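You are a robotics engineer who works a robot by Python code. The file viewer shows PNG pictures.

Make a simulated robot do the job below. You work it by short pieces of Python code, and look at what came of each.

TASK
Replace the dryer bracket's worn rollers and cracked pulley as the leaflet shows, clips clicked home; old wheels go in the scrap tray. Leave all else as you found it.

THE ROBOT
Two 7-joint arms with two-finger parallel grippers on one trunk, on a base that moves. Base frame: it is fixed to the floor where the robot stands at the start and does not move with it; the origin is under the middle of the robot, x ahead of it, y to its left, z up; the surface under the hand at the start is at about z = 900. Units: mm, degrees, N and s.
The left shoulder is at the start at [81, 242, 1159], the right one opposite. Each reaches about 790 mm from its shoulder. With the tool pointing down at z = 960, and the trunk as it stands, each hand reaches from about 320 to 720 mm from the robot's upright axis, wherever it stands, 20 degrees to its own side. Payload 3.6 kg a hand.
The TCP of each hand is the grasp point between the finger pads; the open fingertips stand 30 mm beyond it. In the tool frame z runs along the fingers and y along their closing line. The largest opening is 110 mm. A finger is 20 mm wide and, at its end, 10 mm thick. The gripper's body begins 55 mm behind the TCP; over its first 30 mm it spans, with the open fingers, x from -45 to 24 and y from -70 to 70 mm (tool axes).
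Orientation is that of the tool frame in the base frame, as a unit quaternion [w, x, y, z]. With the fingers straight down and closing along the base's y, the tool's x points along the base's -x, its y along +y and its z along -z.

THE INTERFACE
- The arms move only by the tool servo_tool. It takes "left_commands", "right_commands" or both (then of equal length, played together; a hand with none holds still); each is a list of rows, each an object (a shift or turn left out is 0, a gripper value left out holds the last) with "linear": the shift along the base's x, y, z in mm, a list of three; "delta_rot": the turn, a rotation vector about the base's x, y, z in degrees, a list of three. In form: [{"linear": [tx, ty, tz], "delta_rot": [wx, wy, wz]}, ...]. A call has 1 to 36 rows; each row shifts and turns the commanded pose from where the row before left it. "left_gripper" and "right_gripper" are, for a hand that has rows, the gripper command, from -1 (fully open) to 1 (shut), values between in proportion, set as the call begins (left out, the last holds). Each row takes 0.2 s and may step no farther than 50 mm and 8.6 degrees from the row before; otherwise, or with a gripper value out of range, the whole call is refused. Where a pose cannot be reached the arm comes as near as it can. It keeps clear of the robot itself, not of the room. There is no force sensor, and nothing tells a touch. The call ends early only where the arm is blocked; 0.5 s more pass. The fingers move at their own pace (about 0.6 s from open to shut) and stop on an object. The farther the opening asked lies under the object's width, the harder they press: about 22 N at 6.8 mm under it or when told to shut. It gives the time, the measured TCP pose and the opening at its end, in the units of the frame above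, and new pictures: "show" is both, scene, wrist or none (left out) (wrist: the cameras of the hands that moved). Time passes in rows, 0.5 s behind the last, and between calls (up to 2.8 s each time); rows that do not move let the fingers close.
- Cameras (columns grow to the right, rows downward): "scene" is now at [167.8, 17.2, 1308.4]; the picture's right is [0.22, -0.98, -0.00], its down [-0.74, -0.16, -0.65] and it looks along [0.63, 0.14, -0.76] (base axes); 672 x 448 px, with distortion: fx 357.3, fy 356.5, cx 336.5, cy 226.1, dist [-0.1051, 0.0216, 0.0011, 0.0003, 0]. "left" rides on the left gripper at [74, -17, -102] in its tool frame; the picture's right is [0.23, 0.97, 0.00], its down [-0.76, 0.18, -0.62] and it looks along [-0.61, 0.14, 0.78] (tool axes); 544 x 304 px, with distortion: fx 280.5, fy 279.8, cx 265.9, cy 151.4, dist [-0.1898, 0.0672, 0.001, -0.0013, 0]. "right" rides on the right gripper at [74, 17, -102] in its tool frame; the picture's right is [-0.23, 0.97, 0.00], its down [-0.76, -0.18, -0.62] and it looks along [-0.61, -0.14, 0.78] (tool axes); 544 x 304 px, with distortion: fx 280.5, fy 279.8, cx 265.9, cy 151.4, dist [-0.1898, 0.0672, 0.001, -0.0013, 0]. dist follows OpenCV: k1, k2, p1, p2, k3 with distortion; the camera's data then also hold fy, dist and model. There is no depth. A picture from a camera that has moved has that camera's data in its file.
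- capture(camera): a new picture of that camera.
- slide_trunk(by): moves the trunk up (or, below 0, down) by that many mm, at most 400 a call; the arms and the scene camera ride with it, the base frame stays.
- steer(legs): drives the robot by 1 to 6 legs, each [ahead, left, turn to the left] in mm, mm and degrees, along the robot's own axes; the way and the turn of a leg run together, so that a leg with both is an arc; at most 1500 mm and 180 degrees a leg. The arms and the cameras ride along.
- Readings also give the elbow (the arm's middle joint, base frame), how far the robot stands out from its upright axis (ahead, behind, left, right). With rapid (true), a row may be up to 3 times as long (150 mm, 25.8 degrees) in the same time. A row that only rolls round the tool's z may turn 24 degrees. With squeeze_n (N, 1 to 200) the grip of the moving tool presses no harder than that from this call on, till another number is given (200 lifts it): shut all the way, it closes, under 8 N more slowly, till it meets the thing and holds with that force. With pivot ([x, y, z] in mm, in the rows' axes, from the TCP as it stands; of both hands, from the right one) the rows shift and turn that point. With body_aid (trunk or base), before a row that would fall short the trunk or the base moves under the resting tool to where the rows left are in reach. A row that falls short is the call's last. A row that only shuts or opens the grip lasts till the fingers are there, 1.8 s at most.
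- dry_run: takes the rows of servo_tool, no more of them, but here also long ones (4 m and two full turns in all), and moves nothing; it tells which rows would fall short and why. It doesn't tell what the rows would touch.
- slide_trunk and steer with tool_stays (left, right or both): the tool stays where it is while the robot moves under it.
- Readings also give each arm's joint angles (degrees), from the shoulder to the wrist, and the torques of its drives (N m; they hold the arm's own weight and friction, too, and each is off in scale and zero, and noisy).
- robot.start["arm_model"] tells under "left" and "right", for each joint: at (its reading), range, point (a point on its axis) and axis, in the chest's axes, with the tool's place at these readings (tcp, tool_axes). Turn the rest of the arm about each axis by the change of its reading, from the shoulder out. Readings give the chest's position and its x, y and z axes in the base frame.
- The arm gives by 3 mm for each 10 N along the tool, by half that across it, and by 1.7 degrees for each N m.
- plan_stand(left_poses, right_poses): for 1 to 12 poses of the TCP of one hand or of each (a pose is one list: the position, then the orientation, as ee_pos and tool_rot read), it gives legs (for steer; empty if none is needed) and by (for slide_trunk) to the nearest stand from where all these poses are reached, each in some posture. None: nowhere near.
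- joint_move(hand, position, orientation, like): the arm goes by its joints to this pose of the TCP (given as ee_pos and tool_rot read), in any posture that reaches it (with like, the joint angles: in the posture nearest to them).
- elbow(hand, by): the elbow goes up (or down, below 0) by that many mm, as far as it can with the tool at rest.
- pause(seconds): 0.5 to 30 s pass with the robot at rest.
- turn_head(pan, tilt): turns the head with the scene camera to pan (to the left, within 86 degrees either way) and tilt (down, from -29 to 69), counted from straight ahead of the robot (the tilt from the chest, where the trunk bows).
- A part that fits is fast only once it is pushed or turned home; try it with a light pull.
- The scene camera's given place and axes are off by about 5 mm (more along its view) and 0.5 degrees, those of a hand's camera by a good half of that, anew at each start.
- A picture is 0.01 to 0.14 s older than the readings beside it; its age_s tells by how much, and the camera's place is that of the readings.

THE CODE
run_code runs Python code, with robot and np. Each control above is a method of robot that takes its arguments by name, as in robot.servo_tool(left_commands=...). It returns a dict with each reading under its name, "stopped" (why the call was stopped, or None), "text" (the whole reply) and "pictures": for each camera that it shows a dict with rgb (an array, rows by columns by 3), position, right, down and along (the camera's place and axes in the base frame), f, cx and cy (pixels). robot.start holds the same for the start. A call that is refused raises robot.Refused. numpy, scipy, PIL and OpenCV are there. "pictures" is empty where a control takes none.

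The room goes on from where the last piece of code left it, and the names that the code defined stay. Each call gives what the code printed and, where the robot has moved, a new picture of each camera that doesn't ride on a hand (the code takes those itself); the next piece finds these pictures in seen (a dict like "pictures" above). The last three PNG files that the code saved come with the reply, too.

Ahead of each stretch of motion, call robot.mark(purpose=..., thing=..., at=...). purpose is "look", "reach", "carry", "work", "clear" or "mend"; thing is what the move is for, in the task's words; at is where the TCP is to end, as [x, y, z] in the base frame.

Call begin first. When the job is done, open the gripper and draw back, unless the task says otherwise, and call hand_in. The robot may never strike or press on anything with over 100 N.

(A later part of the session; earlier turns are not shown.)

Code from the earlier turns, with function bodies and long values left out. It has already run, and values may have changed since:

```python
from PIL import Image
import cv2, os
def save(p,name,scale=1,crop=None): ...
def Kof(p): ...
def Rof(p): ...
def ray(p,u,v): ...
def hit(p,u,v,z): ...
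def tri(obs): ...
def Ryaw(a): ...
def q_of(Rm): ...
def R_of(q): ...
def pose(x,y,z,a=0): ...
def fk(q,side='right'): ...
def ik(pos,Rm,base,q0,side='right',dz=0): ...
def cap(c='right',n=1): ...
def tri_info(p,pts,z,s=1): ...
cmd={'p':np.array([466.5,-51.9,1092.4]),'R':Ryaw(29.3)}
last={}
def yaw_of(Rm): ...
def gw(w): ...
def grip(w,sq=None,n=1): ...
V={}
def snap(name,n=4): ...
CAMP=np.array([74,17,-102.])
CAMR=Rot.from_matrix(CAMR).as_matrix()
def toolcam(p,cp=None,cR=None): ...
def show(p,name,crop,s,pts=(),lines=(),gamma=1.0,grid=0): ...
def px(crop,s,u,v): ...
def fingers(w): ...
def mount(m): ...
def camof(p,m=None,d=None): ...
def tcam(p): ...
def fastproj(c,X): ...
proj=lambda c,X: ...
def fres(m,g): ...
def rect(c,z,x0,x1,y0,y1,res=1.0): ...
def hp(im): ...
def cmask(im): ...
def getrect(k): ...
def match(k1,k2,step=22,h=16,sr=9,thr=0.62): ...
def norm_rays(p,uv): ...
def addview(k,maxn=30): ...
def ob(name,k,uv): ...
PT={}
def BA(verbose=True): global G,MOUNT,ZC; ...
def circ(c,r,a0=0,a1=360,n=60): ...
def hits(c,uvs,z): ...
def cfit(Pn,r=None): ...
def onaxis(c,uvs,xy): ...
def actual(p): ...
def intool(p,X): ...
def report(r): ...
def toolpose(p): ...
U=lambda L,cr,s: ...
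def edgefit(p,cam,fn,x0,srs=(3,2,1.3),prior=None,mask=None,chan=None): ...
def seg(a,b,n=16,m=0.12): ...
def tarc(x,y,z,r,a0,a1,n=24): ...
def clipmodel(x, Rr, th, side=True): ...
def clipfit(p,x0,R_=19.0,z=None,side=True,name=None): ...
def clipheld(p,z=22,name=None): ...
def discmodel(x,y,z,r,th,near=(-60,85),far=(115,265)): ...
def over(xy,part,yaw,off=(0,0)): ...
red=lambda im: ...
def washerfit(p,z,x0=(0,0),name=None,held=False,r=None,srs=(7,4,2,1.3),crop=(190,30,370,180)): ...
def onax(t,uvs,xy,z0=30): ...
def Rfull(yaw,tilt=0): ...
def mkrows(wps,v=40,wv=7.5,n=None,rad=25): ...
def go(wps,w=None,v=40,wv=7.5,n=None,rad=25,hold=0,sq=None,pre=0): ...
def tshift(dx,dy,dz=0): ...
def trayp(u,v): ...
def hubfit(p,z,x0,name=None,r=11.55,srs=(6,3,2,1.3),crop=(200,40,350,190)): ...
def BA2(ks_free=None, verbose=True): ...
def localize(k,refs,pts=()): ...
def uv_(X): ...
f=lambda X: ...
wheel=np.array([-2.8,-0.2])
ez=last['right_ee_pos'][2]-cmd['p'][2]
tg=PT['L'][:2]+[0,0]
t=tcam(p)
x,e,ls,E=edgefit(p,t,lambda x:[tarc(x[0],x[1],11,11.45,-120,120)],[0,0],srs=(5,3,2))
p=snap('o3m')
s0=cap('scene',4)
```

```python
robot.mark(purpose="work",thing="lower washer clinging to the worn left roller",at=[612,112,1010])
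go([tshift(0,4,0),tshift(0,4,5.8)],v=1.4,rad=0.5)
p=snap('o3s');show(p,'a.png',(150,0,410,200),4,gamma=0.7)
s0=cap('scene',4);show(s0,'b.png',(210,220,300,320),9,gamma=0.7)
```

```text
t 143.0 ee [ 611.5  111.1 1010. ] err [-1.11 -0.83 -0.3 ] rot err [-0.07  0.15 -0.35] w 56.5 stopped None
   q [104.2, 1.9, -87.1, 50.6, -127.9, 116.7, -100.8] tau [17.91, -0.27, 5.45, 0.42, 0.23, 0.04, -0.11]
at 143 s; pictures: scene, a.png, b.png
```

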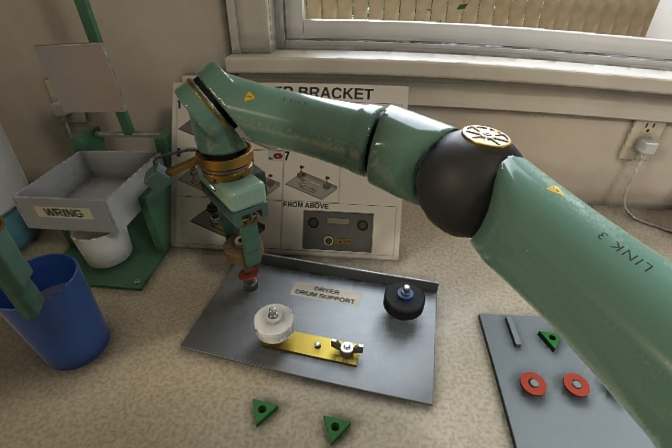

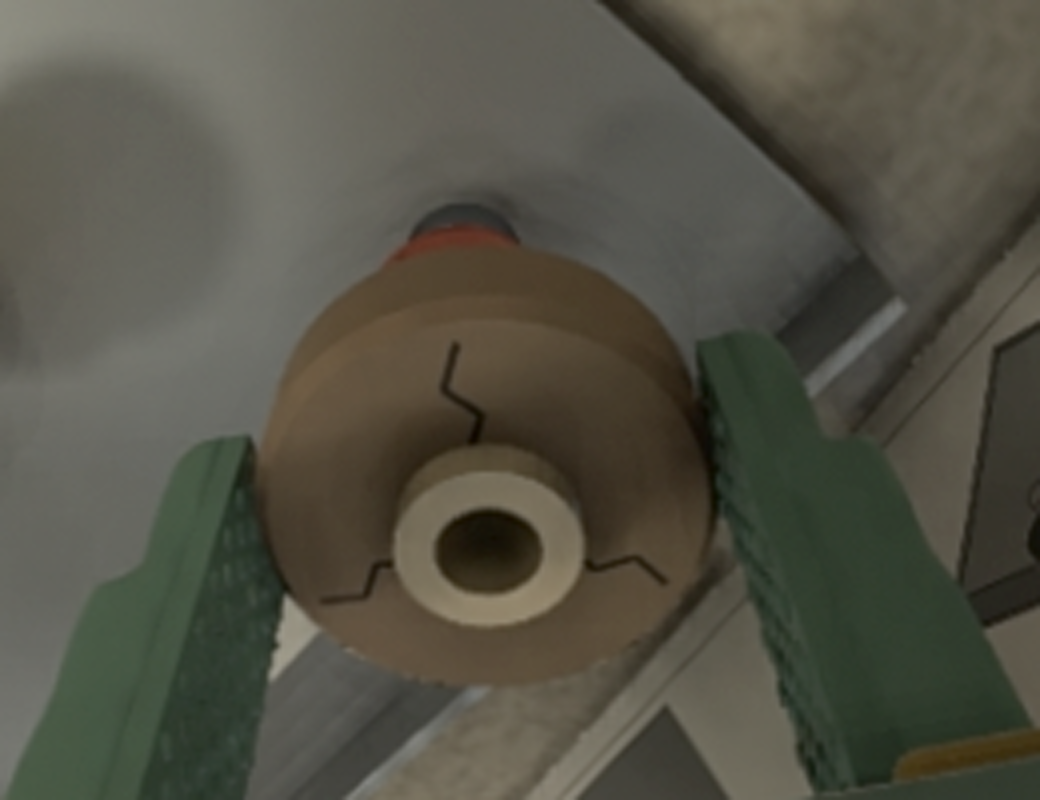

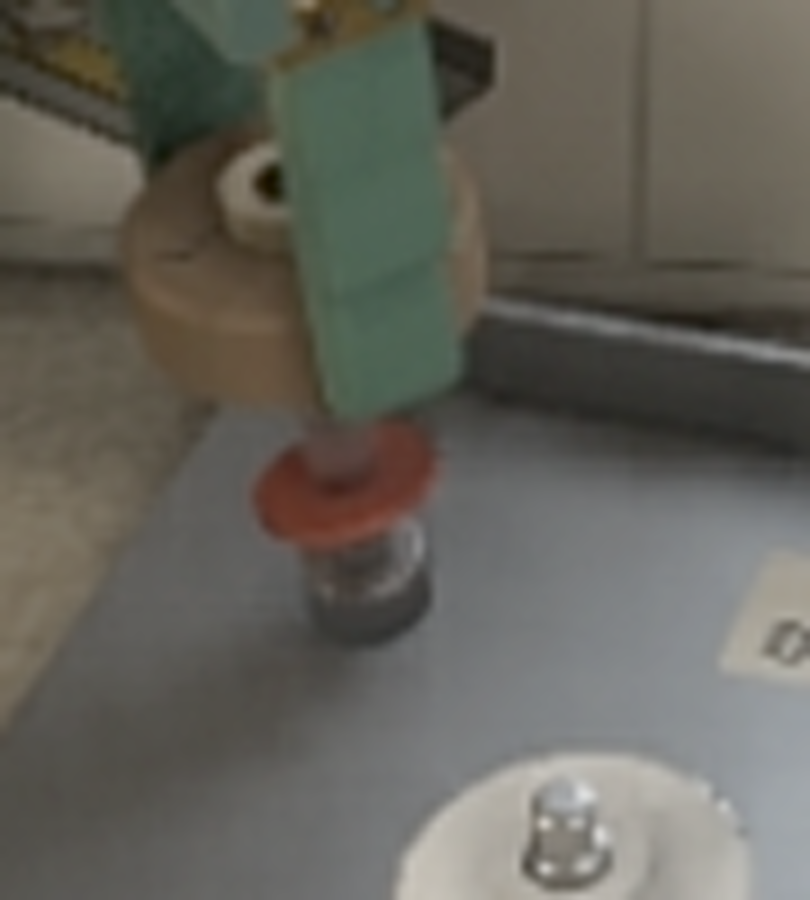

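```python
c=camof(V['t2o']);print('pulley in tray',uv_(hit(c,543/2,281/2,934.5)))
B_=trayp(47,54)
Rm=Rfull(-172);tg=B_-(Rm@np.array([-2.8,0,0]))[:2]
wps=[tshift(0,0,20),(575,-380,1022,-100),(*tg,1005,-172),(*tg,946,-172)]
rows,Q=mkrows(wps,v=43,rad=25);txt=robot.dry_run(right_commands=rows)['text'];print(len(rows),txt);assert 'every row' in txt
robot.mark(purpose="carry",thing="worn left roller",at=[*tg,946])
go([tshift(0,0,20),(575,-150,1035,-70),(560,-400,1022,-105),(*tg,1008,-172),(*tg,985,-172)],v=44,rad=18)
p=snap('t3');save(p,'a.png',2.5)
c=camof(p)
im=rect(c,930,440,680,-1000,-720,0.35)
f=lambda X:(int((X[1]+1000)/0.35),int((X[0]-440)/0.35))
a,Ra=actual(p)
for sg in(-1,1): cv2.polylines(im,[np.array([f(a+Ra@np.array([dx,sg*dy,0])) for dx,dy in[(-10,30),(10,30),(10,43),(-10,43)]],np.int32)],True,(0,255,255),1)
cv2.polylines(im,[np.array([f(X) for X in circ(a+Ra@np.array([-2.8,0,0]),28.5)],np.int32)],True,(0,255,255),1)
for u,v,r_ in[(46.6,129,28.5),(110,56,25.6)]: cv2.polylines(im,[np.array([f(X) for X in circ([*trayp(u,v),0],r_)],np.int32)],True,(255,255,0),1)
Image.fromarray(im).save('b.png')
```

```text
pulley in tray [108.29  56.17 934.5 ]
26 every row is in reach
t 149.0 ee [ 538.6 -825.2  987.2] err [ 1.97 -0.    2.2 ] rot err [0.   0.   0.02] w 56.5 stopped None
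   q [93.5, 114.2, -85.5, 51.2, -123.0, 110.4, -77.6] tau [-3.85, 0.99, 5.59, 0.08, 0.23, 0.07, -0.07]
at 149 s; pictures: scene, a.png, b.png
```

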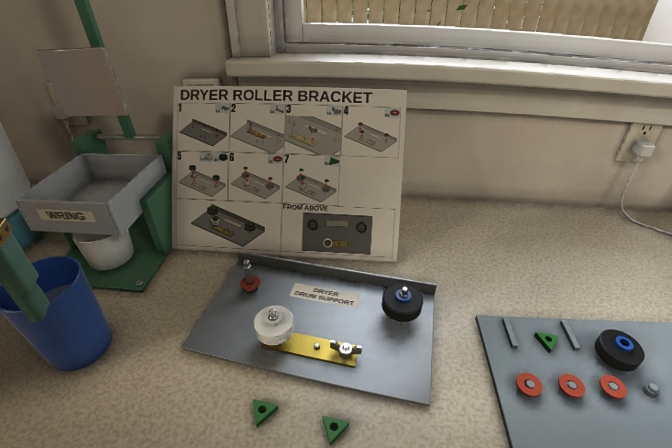

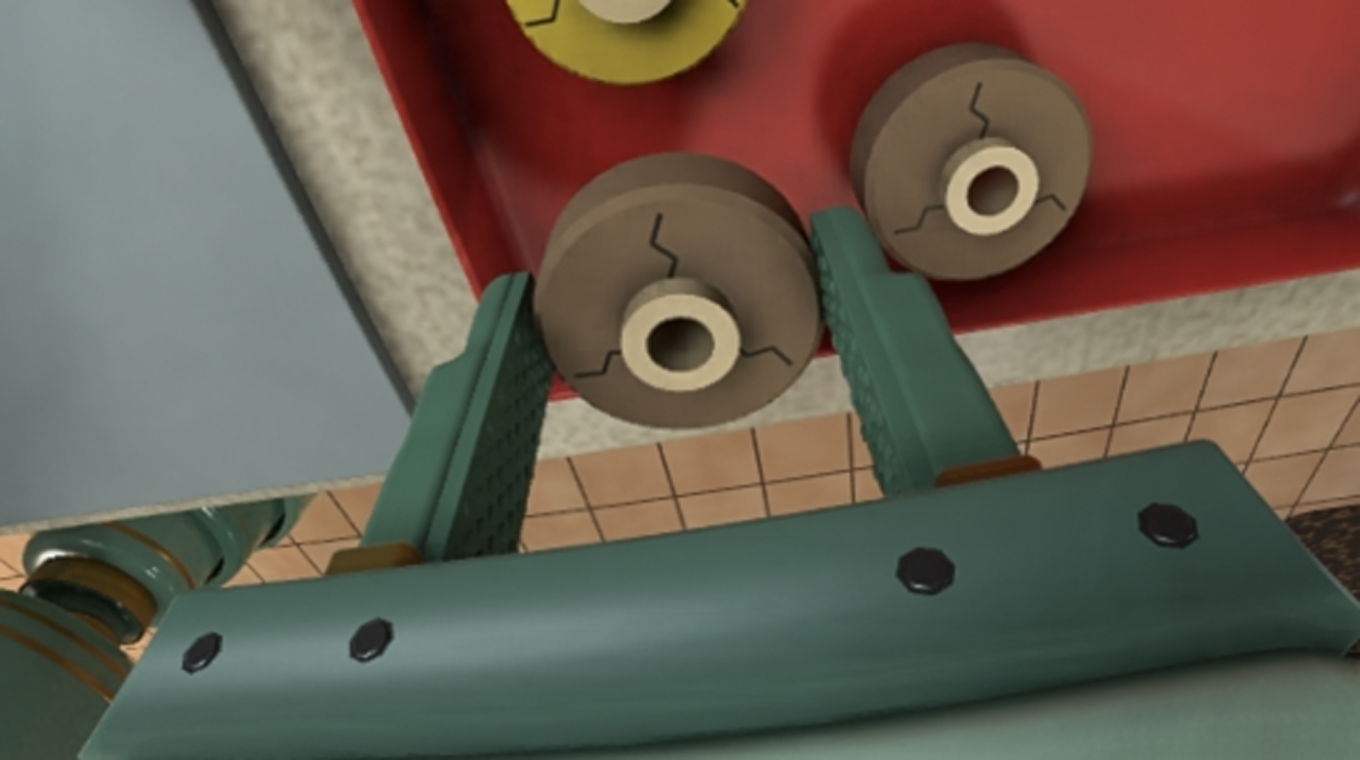

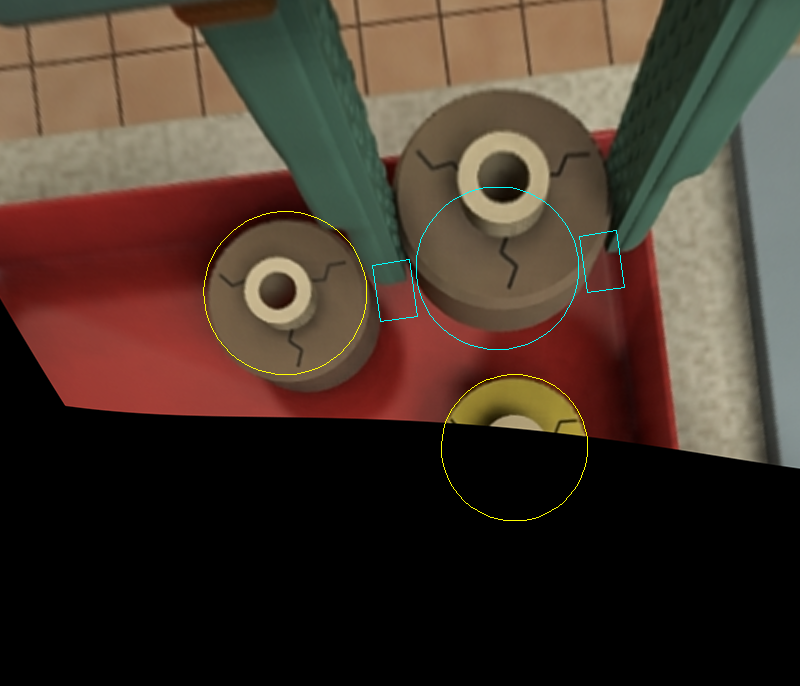

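```python
tg2=cmd['p'][:2]+[-1,2]
go([(*tg2,946,-172)],v=15)
robot.mark(purpose="clear",thing="worn left roller",at=[*tg2,995])
grip(63)
p=snap('t3o');save(p,'b.png',2)
go([(*tg2,990,-172)],v=25,n=3)
robot.mark(purpose="reach",thing="second new roller",at=[578,-433,949])
go([(545,-780,1003,-165),(578,-433,1000,-95),(578,-433,985,-95)],w=72,v=40,rad=20,hold=1)
p=snap('n3');save(p,'a.png',2.5)
```

```text
t 150.1 ee [ 536.5 -820.9  945.8] err [ 0.87  2.3  -0.2 ] rot err [0.   0.   0.02] w 56.5 stopped None
   q [102.5, 114.9, -95.4, 52.8, -122.3, 105.2, -74.1] tau [-3.82, -1.55, 6.1, 0.56, 0.3, 0.04, -0.08]
t 150.8 ee [ 536.2 -821.1  946.1] err [0.57 2.1  0.1 ] rot err [0.   0.   0.02] w 62.6 stopped None
   q [102.4, 114.9, -95.4, 52.8, -122.2, 105.2, -74.2] tau [-3.91, -1.55, 5.67, 0.51, 0.28, 0.1, -0.17]
t 151.9 ee [ 535.5 -823.5  988.9] err [-0.13 -0.3  -1.1 ] rot err [0.   0.   0.02] w 62.6 stopped None
   q [93.4, 115.1, -84.9, 52.9, -123.3, 110.9, -76.9] tau [-4.21, 1.34, 5.61, 0.29, 0.2, 0.13, -0.09]
t 154.8 ee [ 578.1 -433.5  984.2] err [ 0.1 -0.5 -0.8] rot err [ 0.18  0.32 -0.19] w 71.6 stopped None
   q [90.8, 105.3, -79.1, 123.5, -122.2, 110.2, -72.9] tau [3.03, 1.2, 6.6, 0.26, 0.36, 0.04, -0.12]
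at 155 s; pictures: scene, b.png, a.png
```

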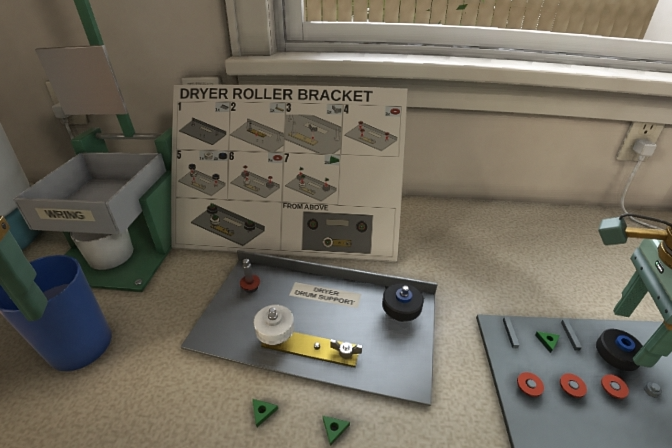

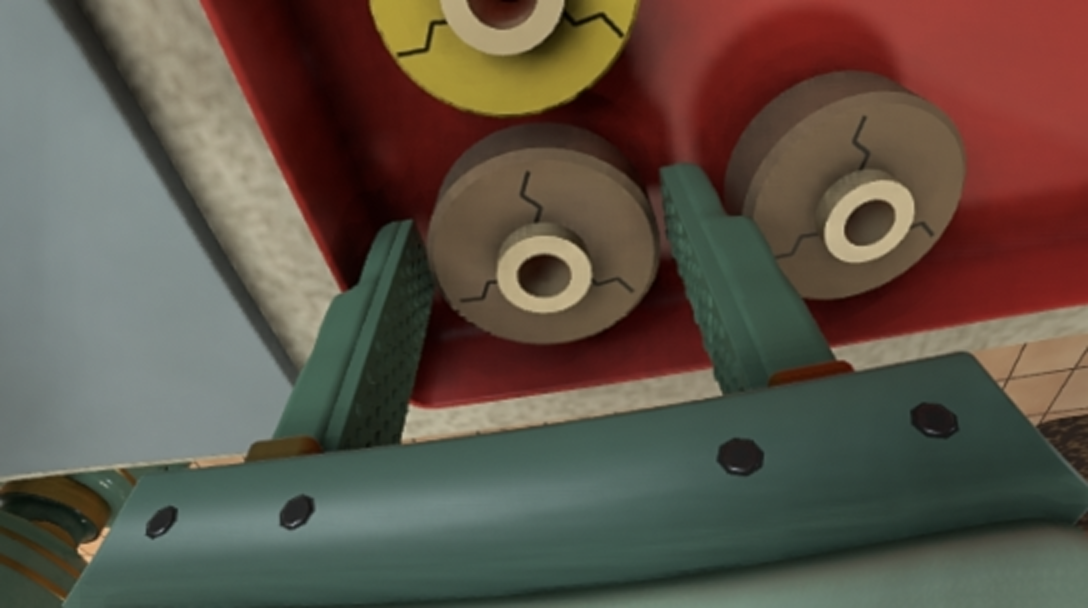

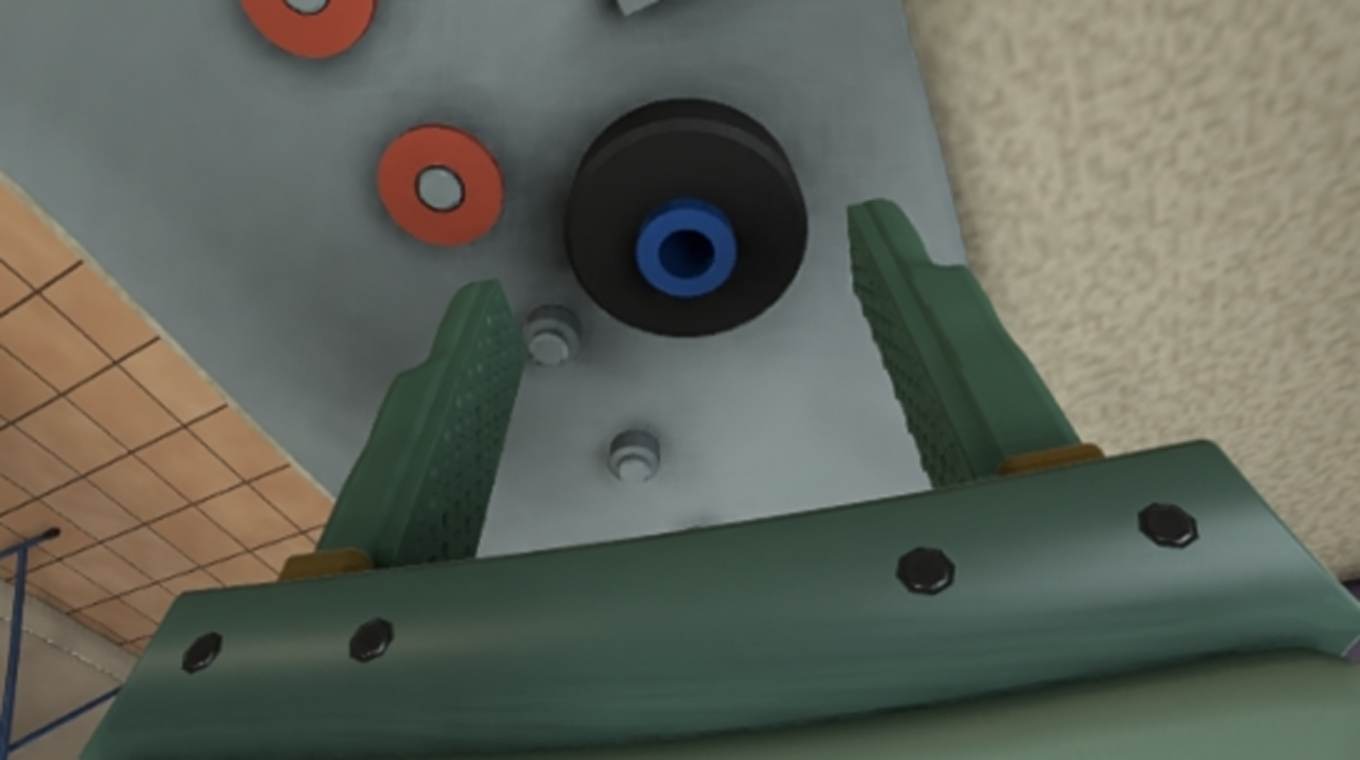

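```python
p=V['n3'];X=hit(tcam(p),686/2.5,253/2.5,46)
x=hubfit(p,46,X[:2],srs=(2,1.3))
a=tshift(x[0]*0.9,x[1]*0.8,0)
go([(a[0],a[1],966,-82),(a[0],a[1],950.5,-82)],w=69,v=14,rad=6)
p=snap('n3g');x=hubfit(p,11.5,(0,0),srs=(5,3,2,1.3))
assert abs(x[1])<2.5 and abs(x[0])<4
grip(0)
p=snap('n3c');x=hubfit(p,11.5,(x[0],0),'a.png',srs=(4,3,2,1.3),crop=(150,20,400,190))
```

```text
hub in tool [-2.43  1.92 11.49  6.48] res 0.08
t 156.1 ee [ 579.7 -437.2  948.8] err [ 0.36 -1.88 -1.7 ] rot err [ 0.24  0.1  -0.46] w 68.7 stopped None
   q [91.5, 105.1, -87.0, 123.1, -122.4, 102.1, -82.2] tau [2.28, 1.07, 6.48, 0.62, 0.27, 0.01, -0.09]
hub in tool [ 0.29  0.28 11.45  6.5 ] res 0.1
t 157.1 ee [ 580.  -437.3  948.9] err [ 0.66 -1.98 -1.6 ] rot err [ 0.14  0.33 -0.05] w 56.8 stopped None
   q [91.3, 105.0, -86.7, 123.0, -122.3, 102.2, -82.7] tau [2.47, 0.43, 6.55, 0.19, 0.23, 0.05, -0.11]
hub in tool [-0.2  -0.28 11.52  6.53] res 0.09
at 157 s; pictures: scene, a.png
```

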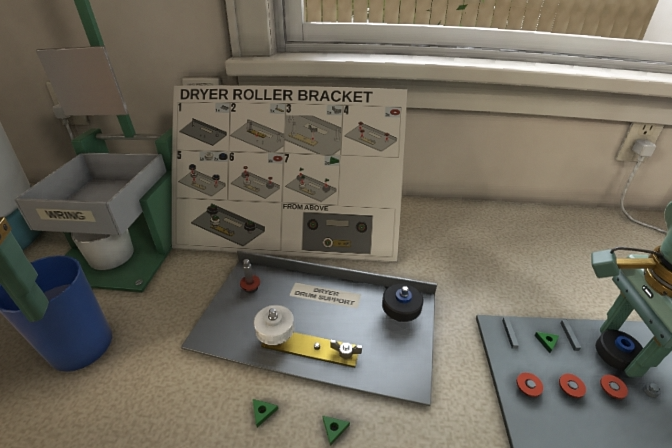

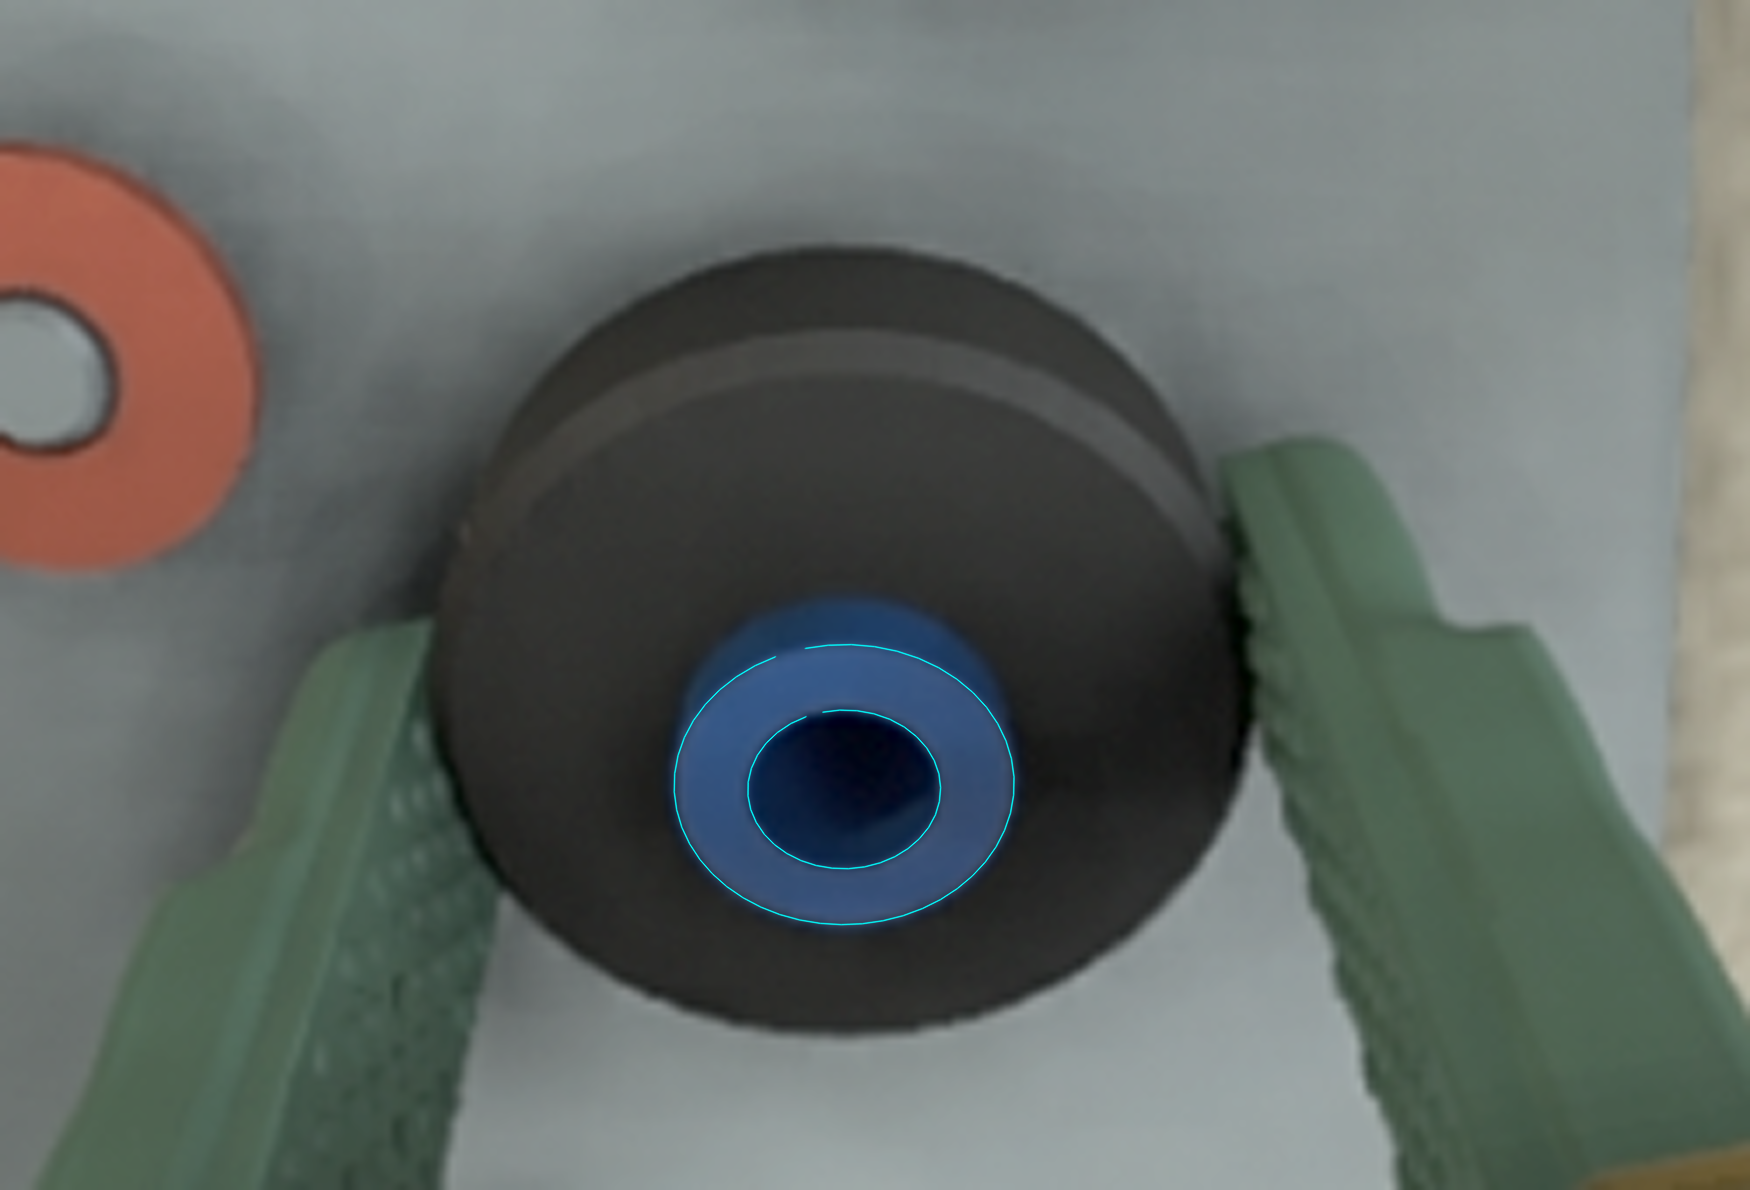

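```python
wheel=np.array([0.1,-0.25])
tg=over(PT['L'][:2],wheel,-40,(0.4,-0.6));print(tg)
s0=cap('scene',4);show(s0,'c.png',(220,245,280,305),10,gamma=0.7)
robot.mark(purpose="carry",thing="new left roller",at=[*tg,965])
go([tshift(0,0,65),(590,-200,1035,-62),(*tg,1033,-40),(*tg,1013,-40)],v=40,rad=20,hold=1)
p=snap('n3h');x=hubfit(p,11,wheel,srs=(3,2,1.3));show(p,'a.png',(130,0,430,220),5,gamma=0.7)
show(V['o3'],'b.png',(130,0,430,220),5,gamma=0.7)
```

```text
[610.68 108.39]
t 161.2 ee [ 609.9  106.4 1015.9] err [-0.78 -1.99  2.9 ] rot err [0.08 0.22 0.01] w 56.8 stopped None
   q [102.0, 2.6, -84.3, 51.8, -131.5, 118.3, -101.6] tau [18.43, -0.25, 5.5, 0.68, 0.3, 0.1, -0.14]
hub in tool [ 0.17 -0.21 11.47  6.49] res 0.09
at 161 s; pictures: scene, c.png, a.png, b.png
```

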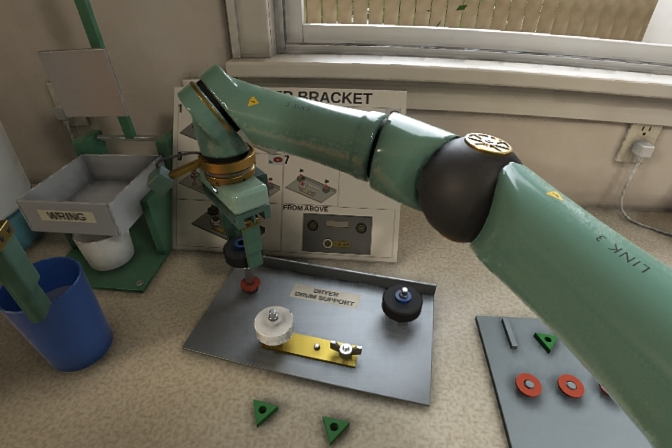

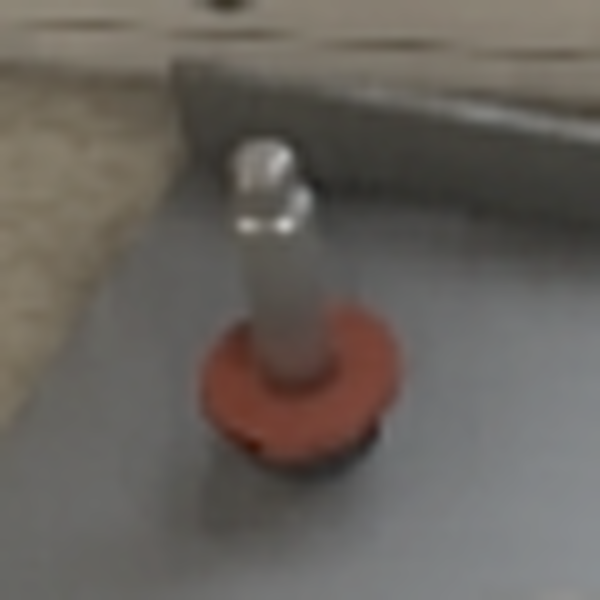

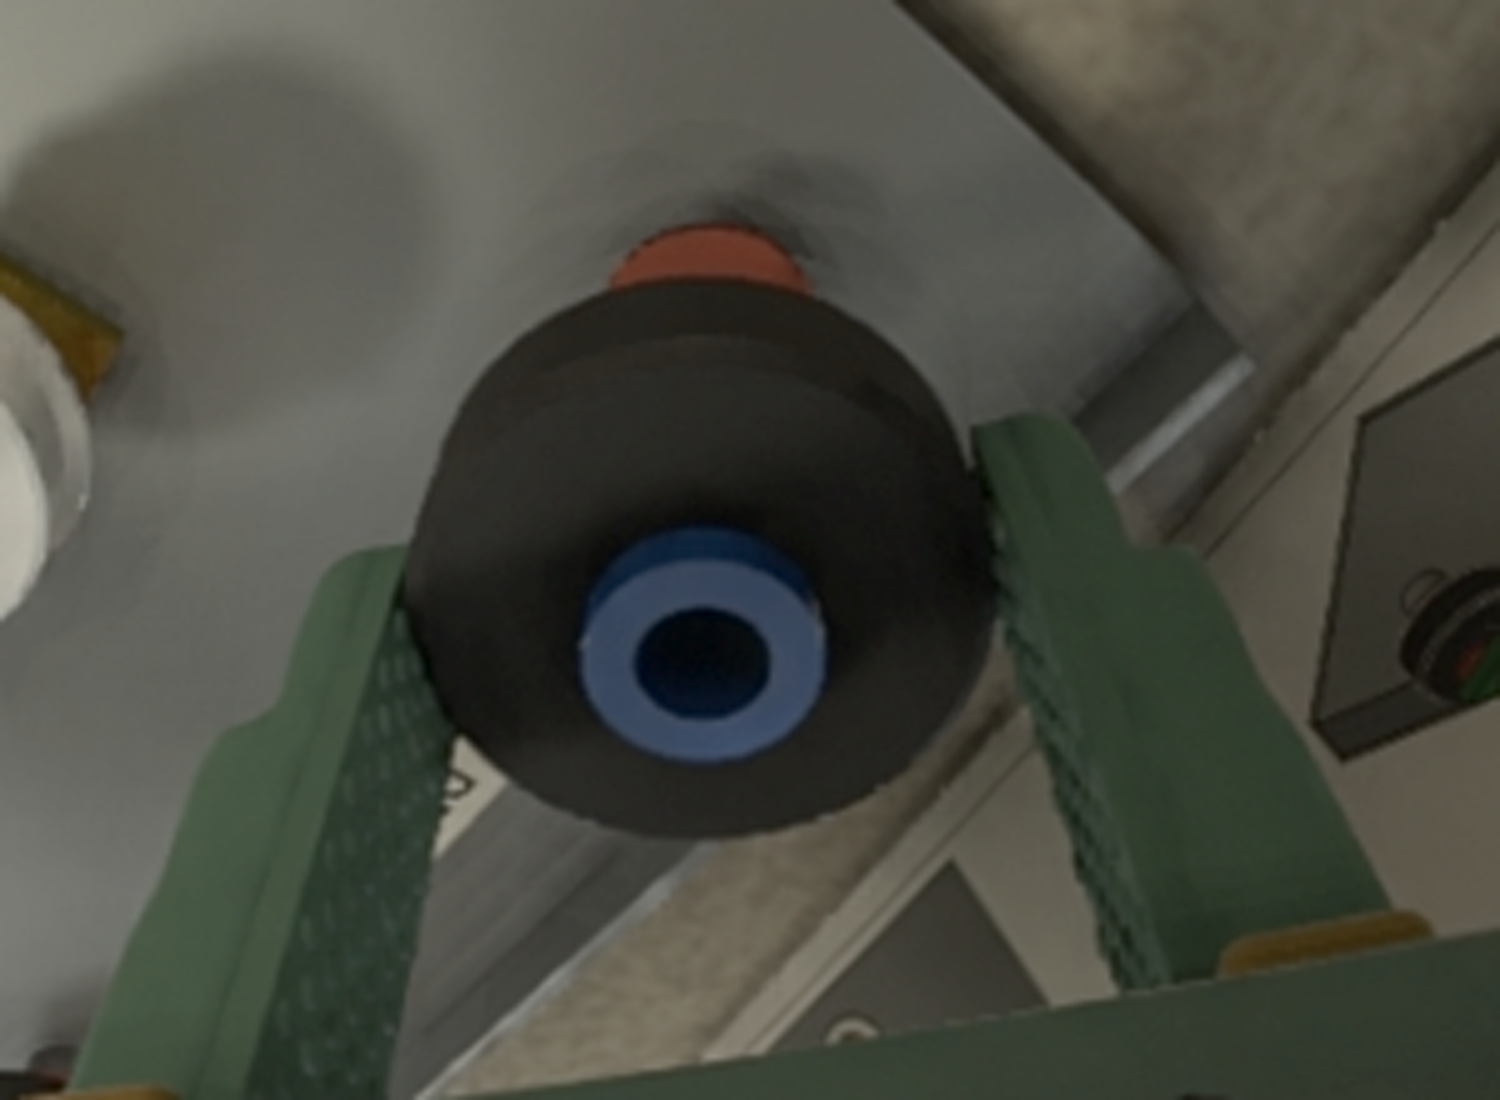

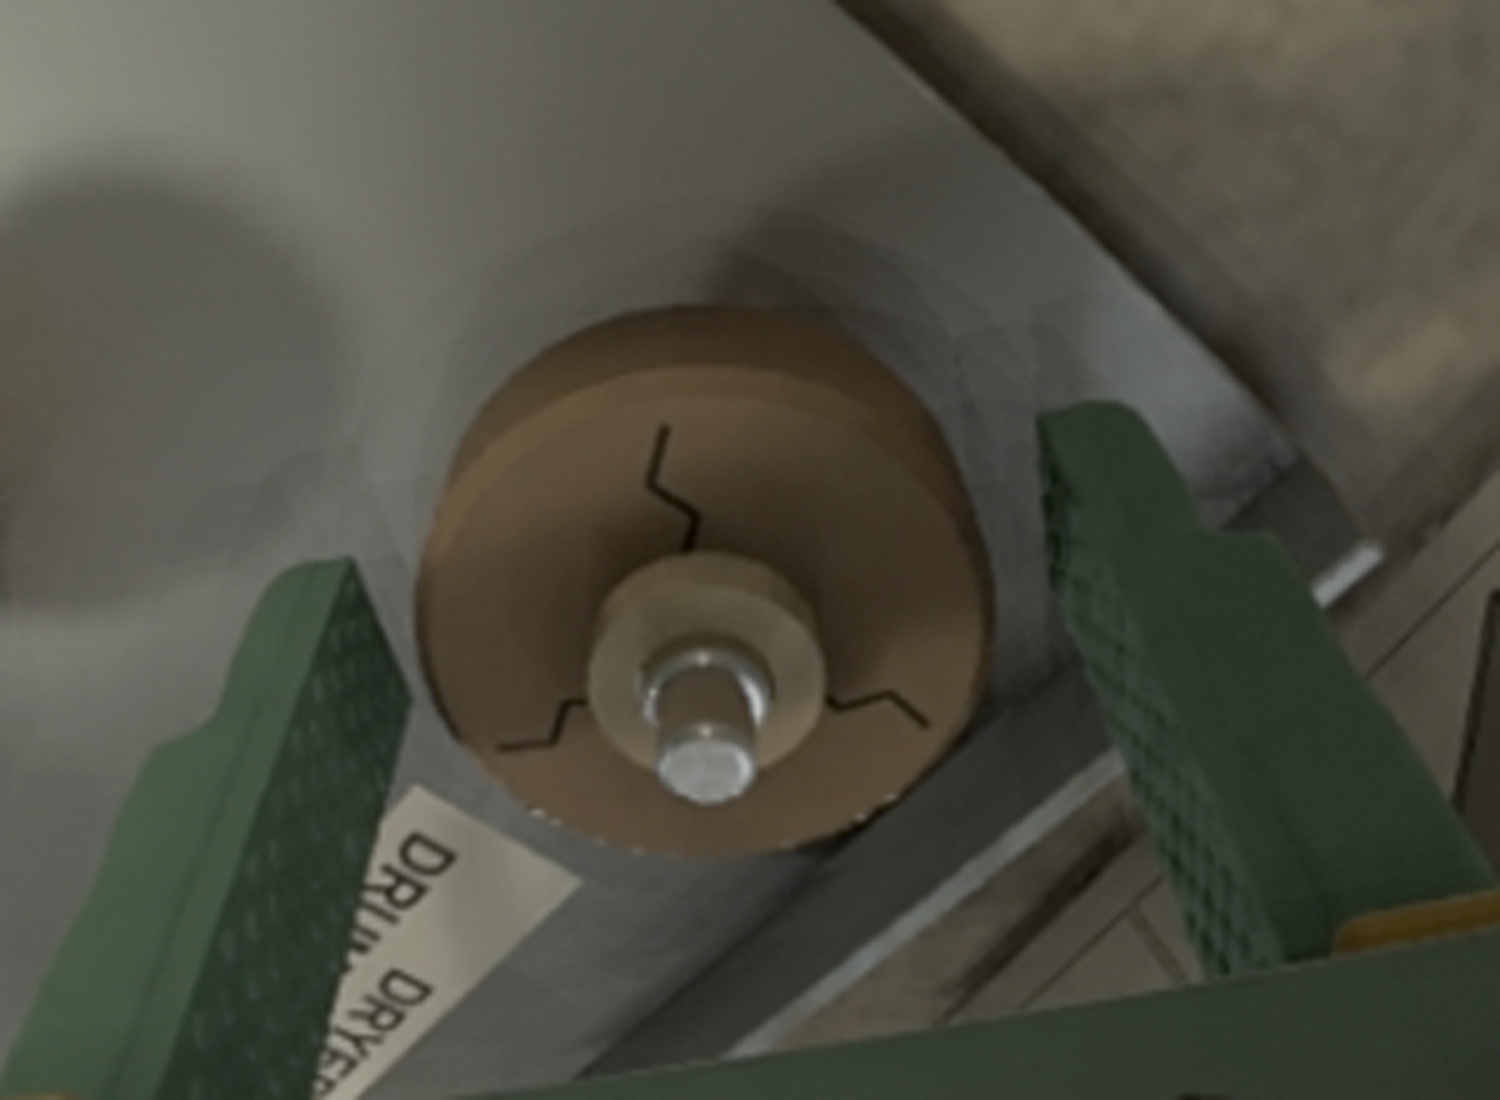

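```python
p=V['n3h'];t=tcam(p);cr=(130,0)
print(toolpose(p)[0],toolpose(V['o3'])[0])
def warc(p,z,a=(-50,65)):
    x,e,ls,E=edgefit(p,tcam(p),lambda x:[tarc(x[0],x[1],z,15.9,*a)],[0,0],srs=(4,3,2),chan=red);return x,round(e,2)
print('right ref',warc(V['n1h'],1011.8-920.7,(-30,50)),'known shaft (-0.5,-0.85)')
print('pulley ref',warc(V['n2h'],1009.9-924.7,(-45,60)),'known shaft (-4.4,-0.65)')
for zt in (1013.3,1014.3,1015.3):
    f3=hit(t,*px(cr,5,1375,549),964.7-930);fh=hit(t,*px(cr,5,1248,364),zt-930)
    print(zt,'washer',warc(p,zt-920.7),'via flange',np.array([-1.83,-0.46])+(fh-f3)[:2])
for k in ['o3','o3m']: pass
localize('n3h',['h3','w3','h1','R1']);print('shaft in tool',intool(p,PT['L']))
```

```text
[ 609.88  107.73 1014.12] [609.62 109.4  964.99]
right ref (array([-0.28, -0.43]), 0.11) known shaft (-0.5,-0.85)
pulley ref (array([-1.5 , -2.11]), 0.4) known shaft (-4.4,-0.65)
1013.3 washer (array([1.33, 1.99]), 0.15) via flange [-0.1   0.82]
1014.3 washer (array([1.03, 1.92]), 0.15) via flange [-0.59  1.15]
1015.3 washer (array([0.76, 1.86]), 0.19) via flange [-1.08  1.48]
localized with 41 patches, d [-0.22 -0.54  0.85 -0.11  0.06 -0.02] actual-cmd [-1.01 -1.21  1.97]
shaft in tool [ 0.61  1.72 47.94]
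at 161 s; pictures: none, as the robot has not moved
```

```python
go([tshift(0.1,1.3,-2),tshift(0.1,1.3,-18)],v=5,rad=1)
p=snap('n3i');x=hubfit(p,11,wheel,srs=(3,2,1.3))
ez=last['right_ee_pos'][2]-cmd['p'][2]
assert ez<3.5 and abs(x[0]-0.17)<0.6,(ez,x)
go([(*cmd['p'][:2],964.5,-40)],v=9)
p=snap('n3d');show(p,'a.png',(150,0,410,200),5,gamma=0.7)
```

```text
t 162.6 ee [610.5 109.6 999.2] err [-0.94  0.15  4.2 ] rot err [ 0.08  0.22 -0.13] w 56.8 stopped None
   q [100.3, 2.0, -84.5, 50.6, -131.6, 116.2, -101.1] tau [15.22, -1.46, 3.57, 0.72, 0.23, -0.05, -0.14]
hub in tool [ 0.18 -0.21 11.47  6.5 ] res 0.09
Traceback (most recent call last):
  File "code82", line 5, in <module>
    assert ez<3.5 and abs(x[0]-0.17)<0.6,(ez,x)
           ^^^^^^^^^^^^^^^^^^^^^^^^^^^^^
AssertionError: (np.float64(4.2000000000000455), array([ 0.18, -0.21, 11.47,  6.5 ]))
at 163 s; pictures: scene
```

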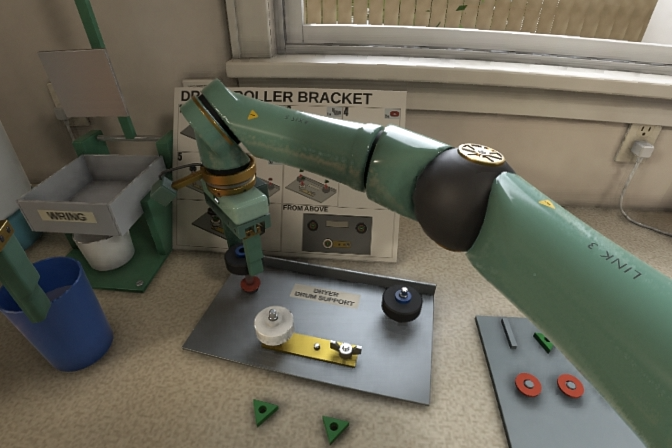

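```python
p=V['n3i'];show(p,'a.png',(130,0,430,220),5,gamma=0.7)
print(toolpose(p)[0],np.array(p['position'])-Rof(p)@CAMR.T@CAMP)
localize('n3i',['h3','w3','h1','R1','n3h']if False else ['h3','w3','h1','R1']);print('shaft in tool',intool(p,PT['L']),intool(p,PT['L']-[0,0,9.5]))
print(warc(p,998.5-920.7,(-35,55)))
```

```text
[610.74 109.38 996.83] [610.38 108.34 999.63]
localized with 20 patches, d [ 1.23 -0.24  0.96 -0.2   0.09 -0.14] actual-cmd [ 0.53 -0.31  2.78]
shaft in tool [ 1.22 -1.28 30.77] [ 1.2  -1.22 40.27]
(array([-1.05, -2.08]), 0.14)
at 163 s; pictures: a.png
```

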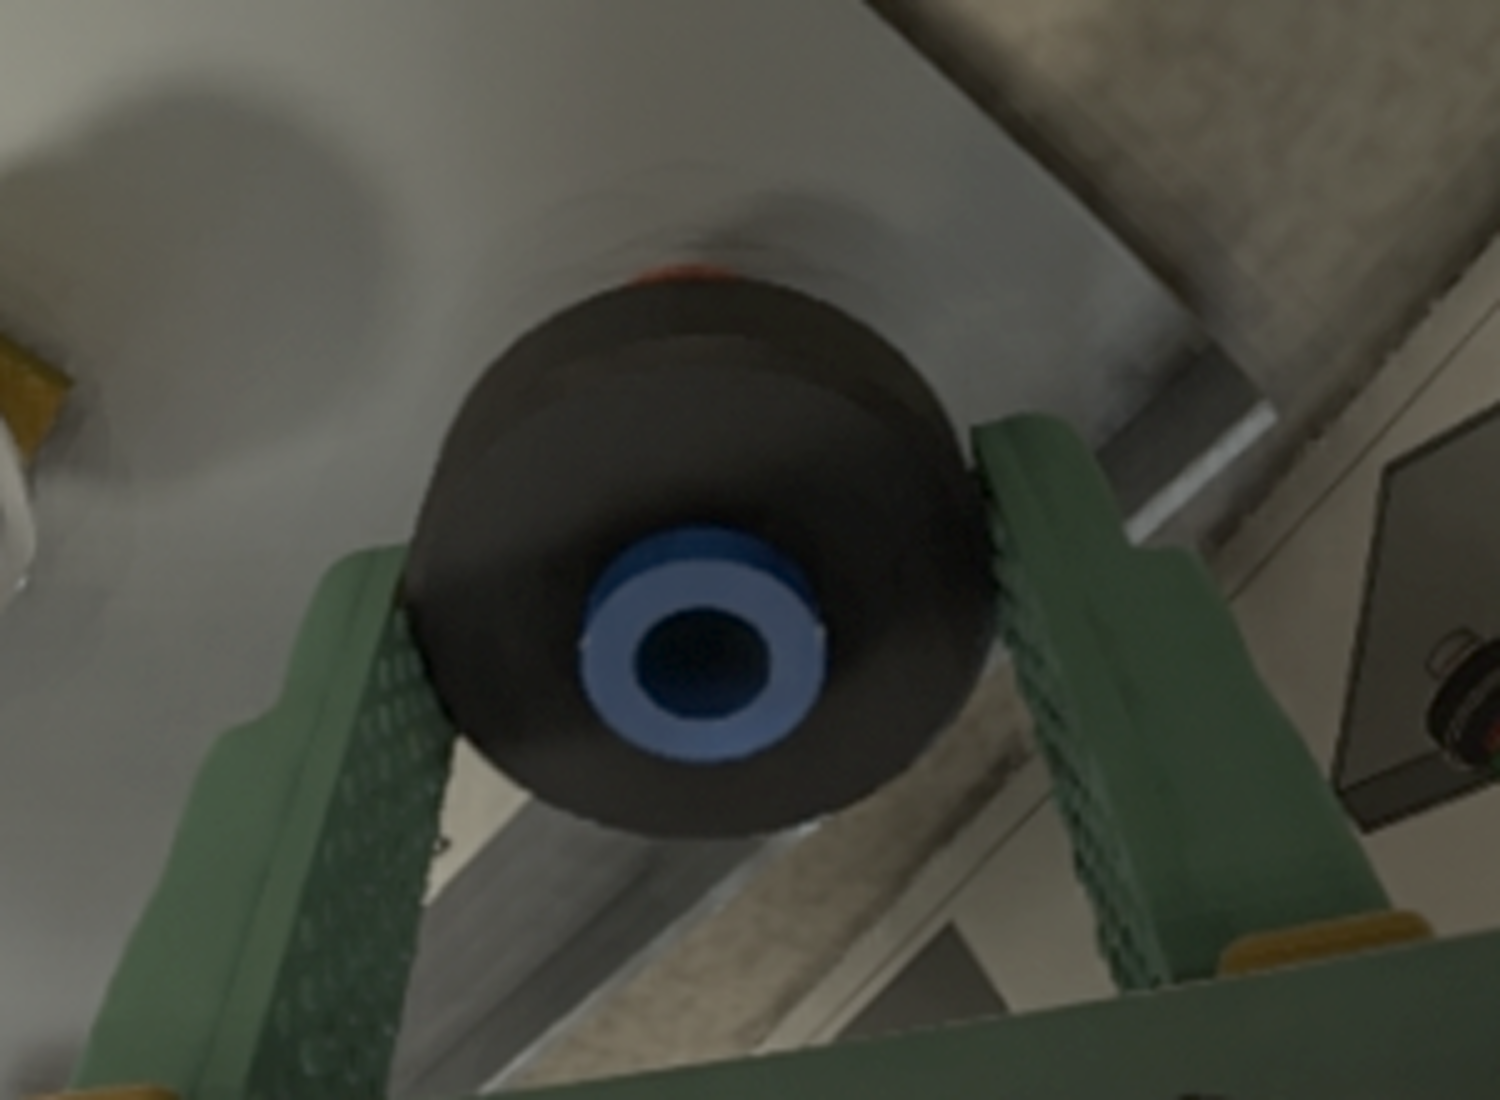

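```python
t=tcam(p)
for zt in (998,999): print(np.array([-1.83,-0.46])+(hit(t,*px(cr,5,1271,411),zt-930)-f3)[:2])
robot.mark(purpose="mend",thing="new left roller",at=[610,108,965])
go([tshift(0.2,-0.6,3),tshift(0.2,-1.3,3),tshift(0.2,-1.3,-2)],v=2.2,rad=0.3)
p=snap('n3j');x=hubfit(p,11,wheel,srs=(3,2,1.3));print(np.array(p['position'])-Rof(p)@CAMR.T@CAMP)
```

```text
[ 0.06 -1.22]
[-0.48 -0.86]
t 164.4 ee [611.1 108.4 992.5] err [ 0.65 -0.19 -0.5 ] rot err [-0.04 -0.11 -0.13] w 56.8 stopped None
   q [99.6, 2.6, -84.7, 52.0, -131.9, 115.6, -99.9] tau [18.58, -1.49, 5.87, 1.28, 0.68, 0.21, -0.08]
hub in tool [ 0.18 -0.2  11.46  6.5 ] res 0.08
[610.76 107.24 991.81]
at 164 s; pictures: scene
```

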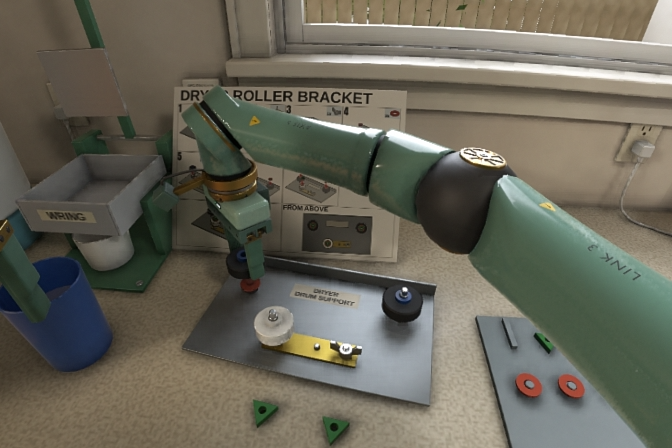

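```python
robot.mark(purpose="carry",thing="new left roller",at=[610,108,965])
go([(*cmd['p'][:2],964.5,-40)],v=9)
p=snap('n3d')
assert last['right_ee_pos'][2]<968
robot.mark(purpose="clear",thing="new left roller",at=[610,108,1015])
grip(70)
p=snap('n3o')
Image.fromarray(np.hstack([cv2.resize(V[k]['rgb'][85:180,225:320],None,fx=7,fy=7,interpolation=cv2.INTER_CUBIC) for k in ('n3o','o3')])).save('b.png')
```

```text
t 166.6 ee [611.7 107.2 963.5] err [ 1.25 -1.39 -1.  ] rot err [ 0.    0.   -0.24] w 56.8 stopped None
   q [96.4, 2.9, -83.4, 52.8, -134.2, 113.7, -98.7] tau [16.32, -1.95, 5.6, 1.37, 0.65, 0.35, -0.11]
t 167.1 ee [610.5 107.5 962.9] err [ 0.05 -1.09 -1.6 ] rot err [ 0.    0.   -0.24] w 69.8 stopped None
   q [96.3, 2.9, -83.4, 52.8, -134.2, 113.7, -98.6] tau [17.93, -1.89, 5.47, 0.78, 0.27, 0.08, -0.15]
at 167 s; pictures: scene, b.png
```

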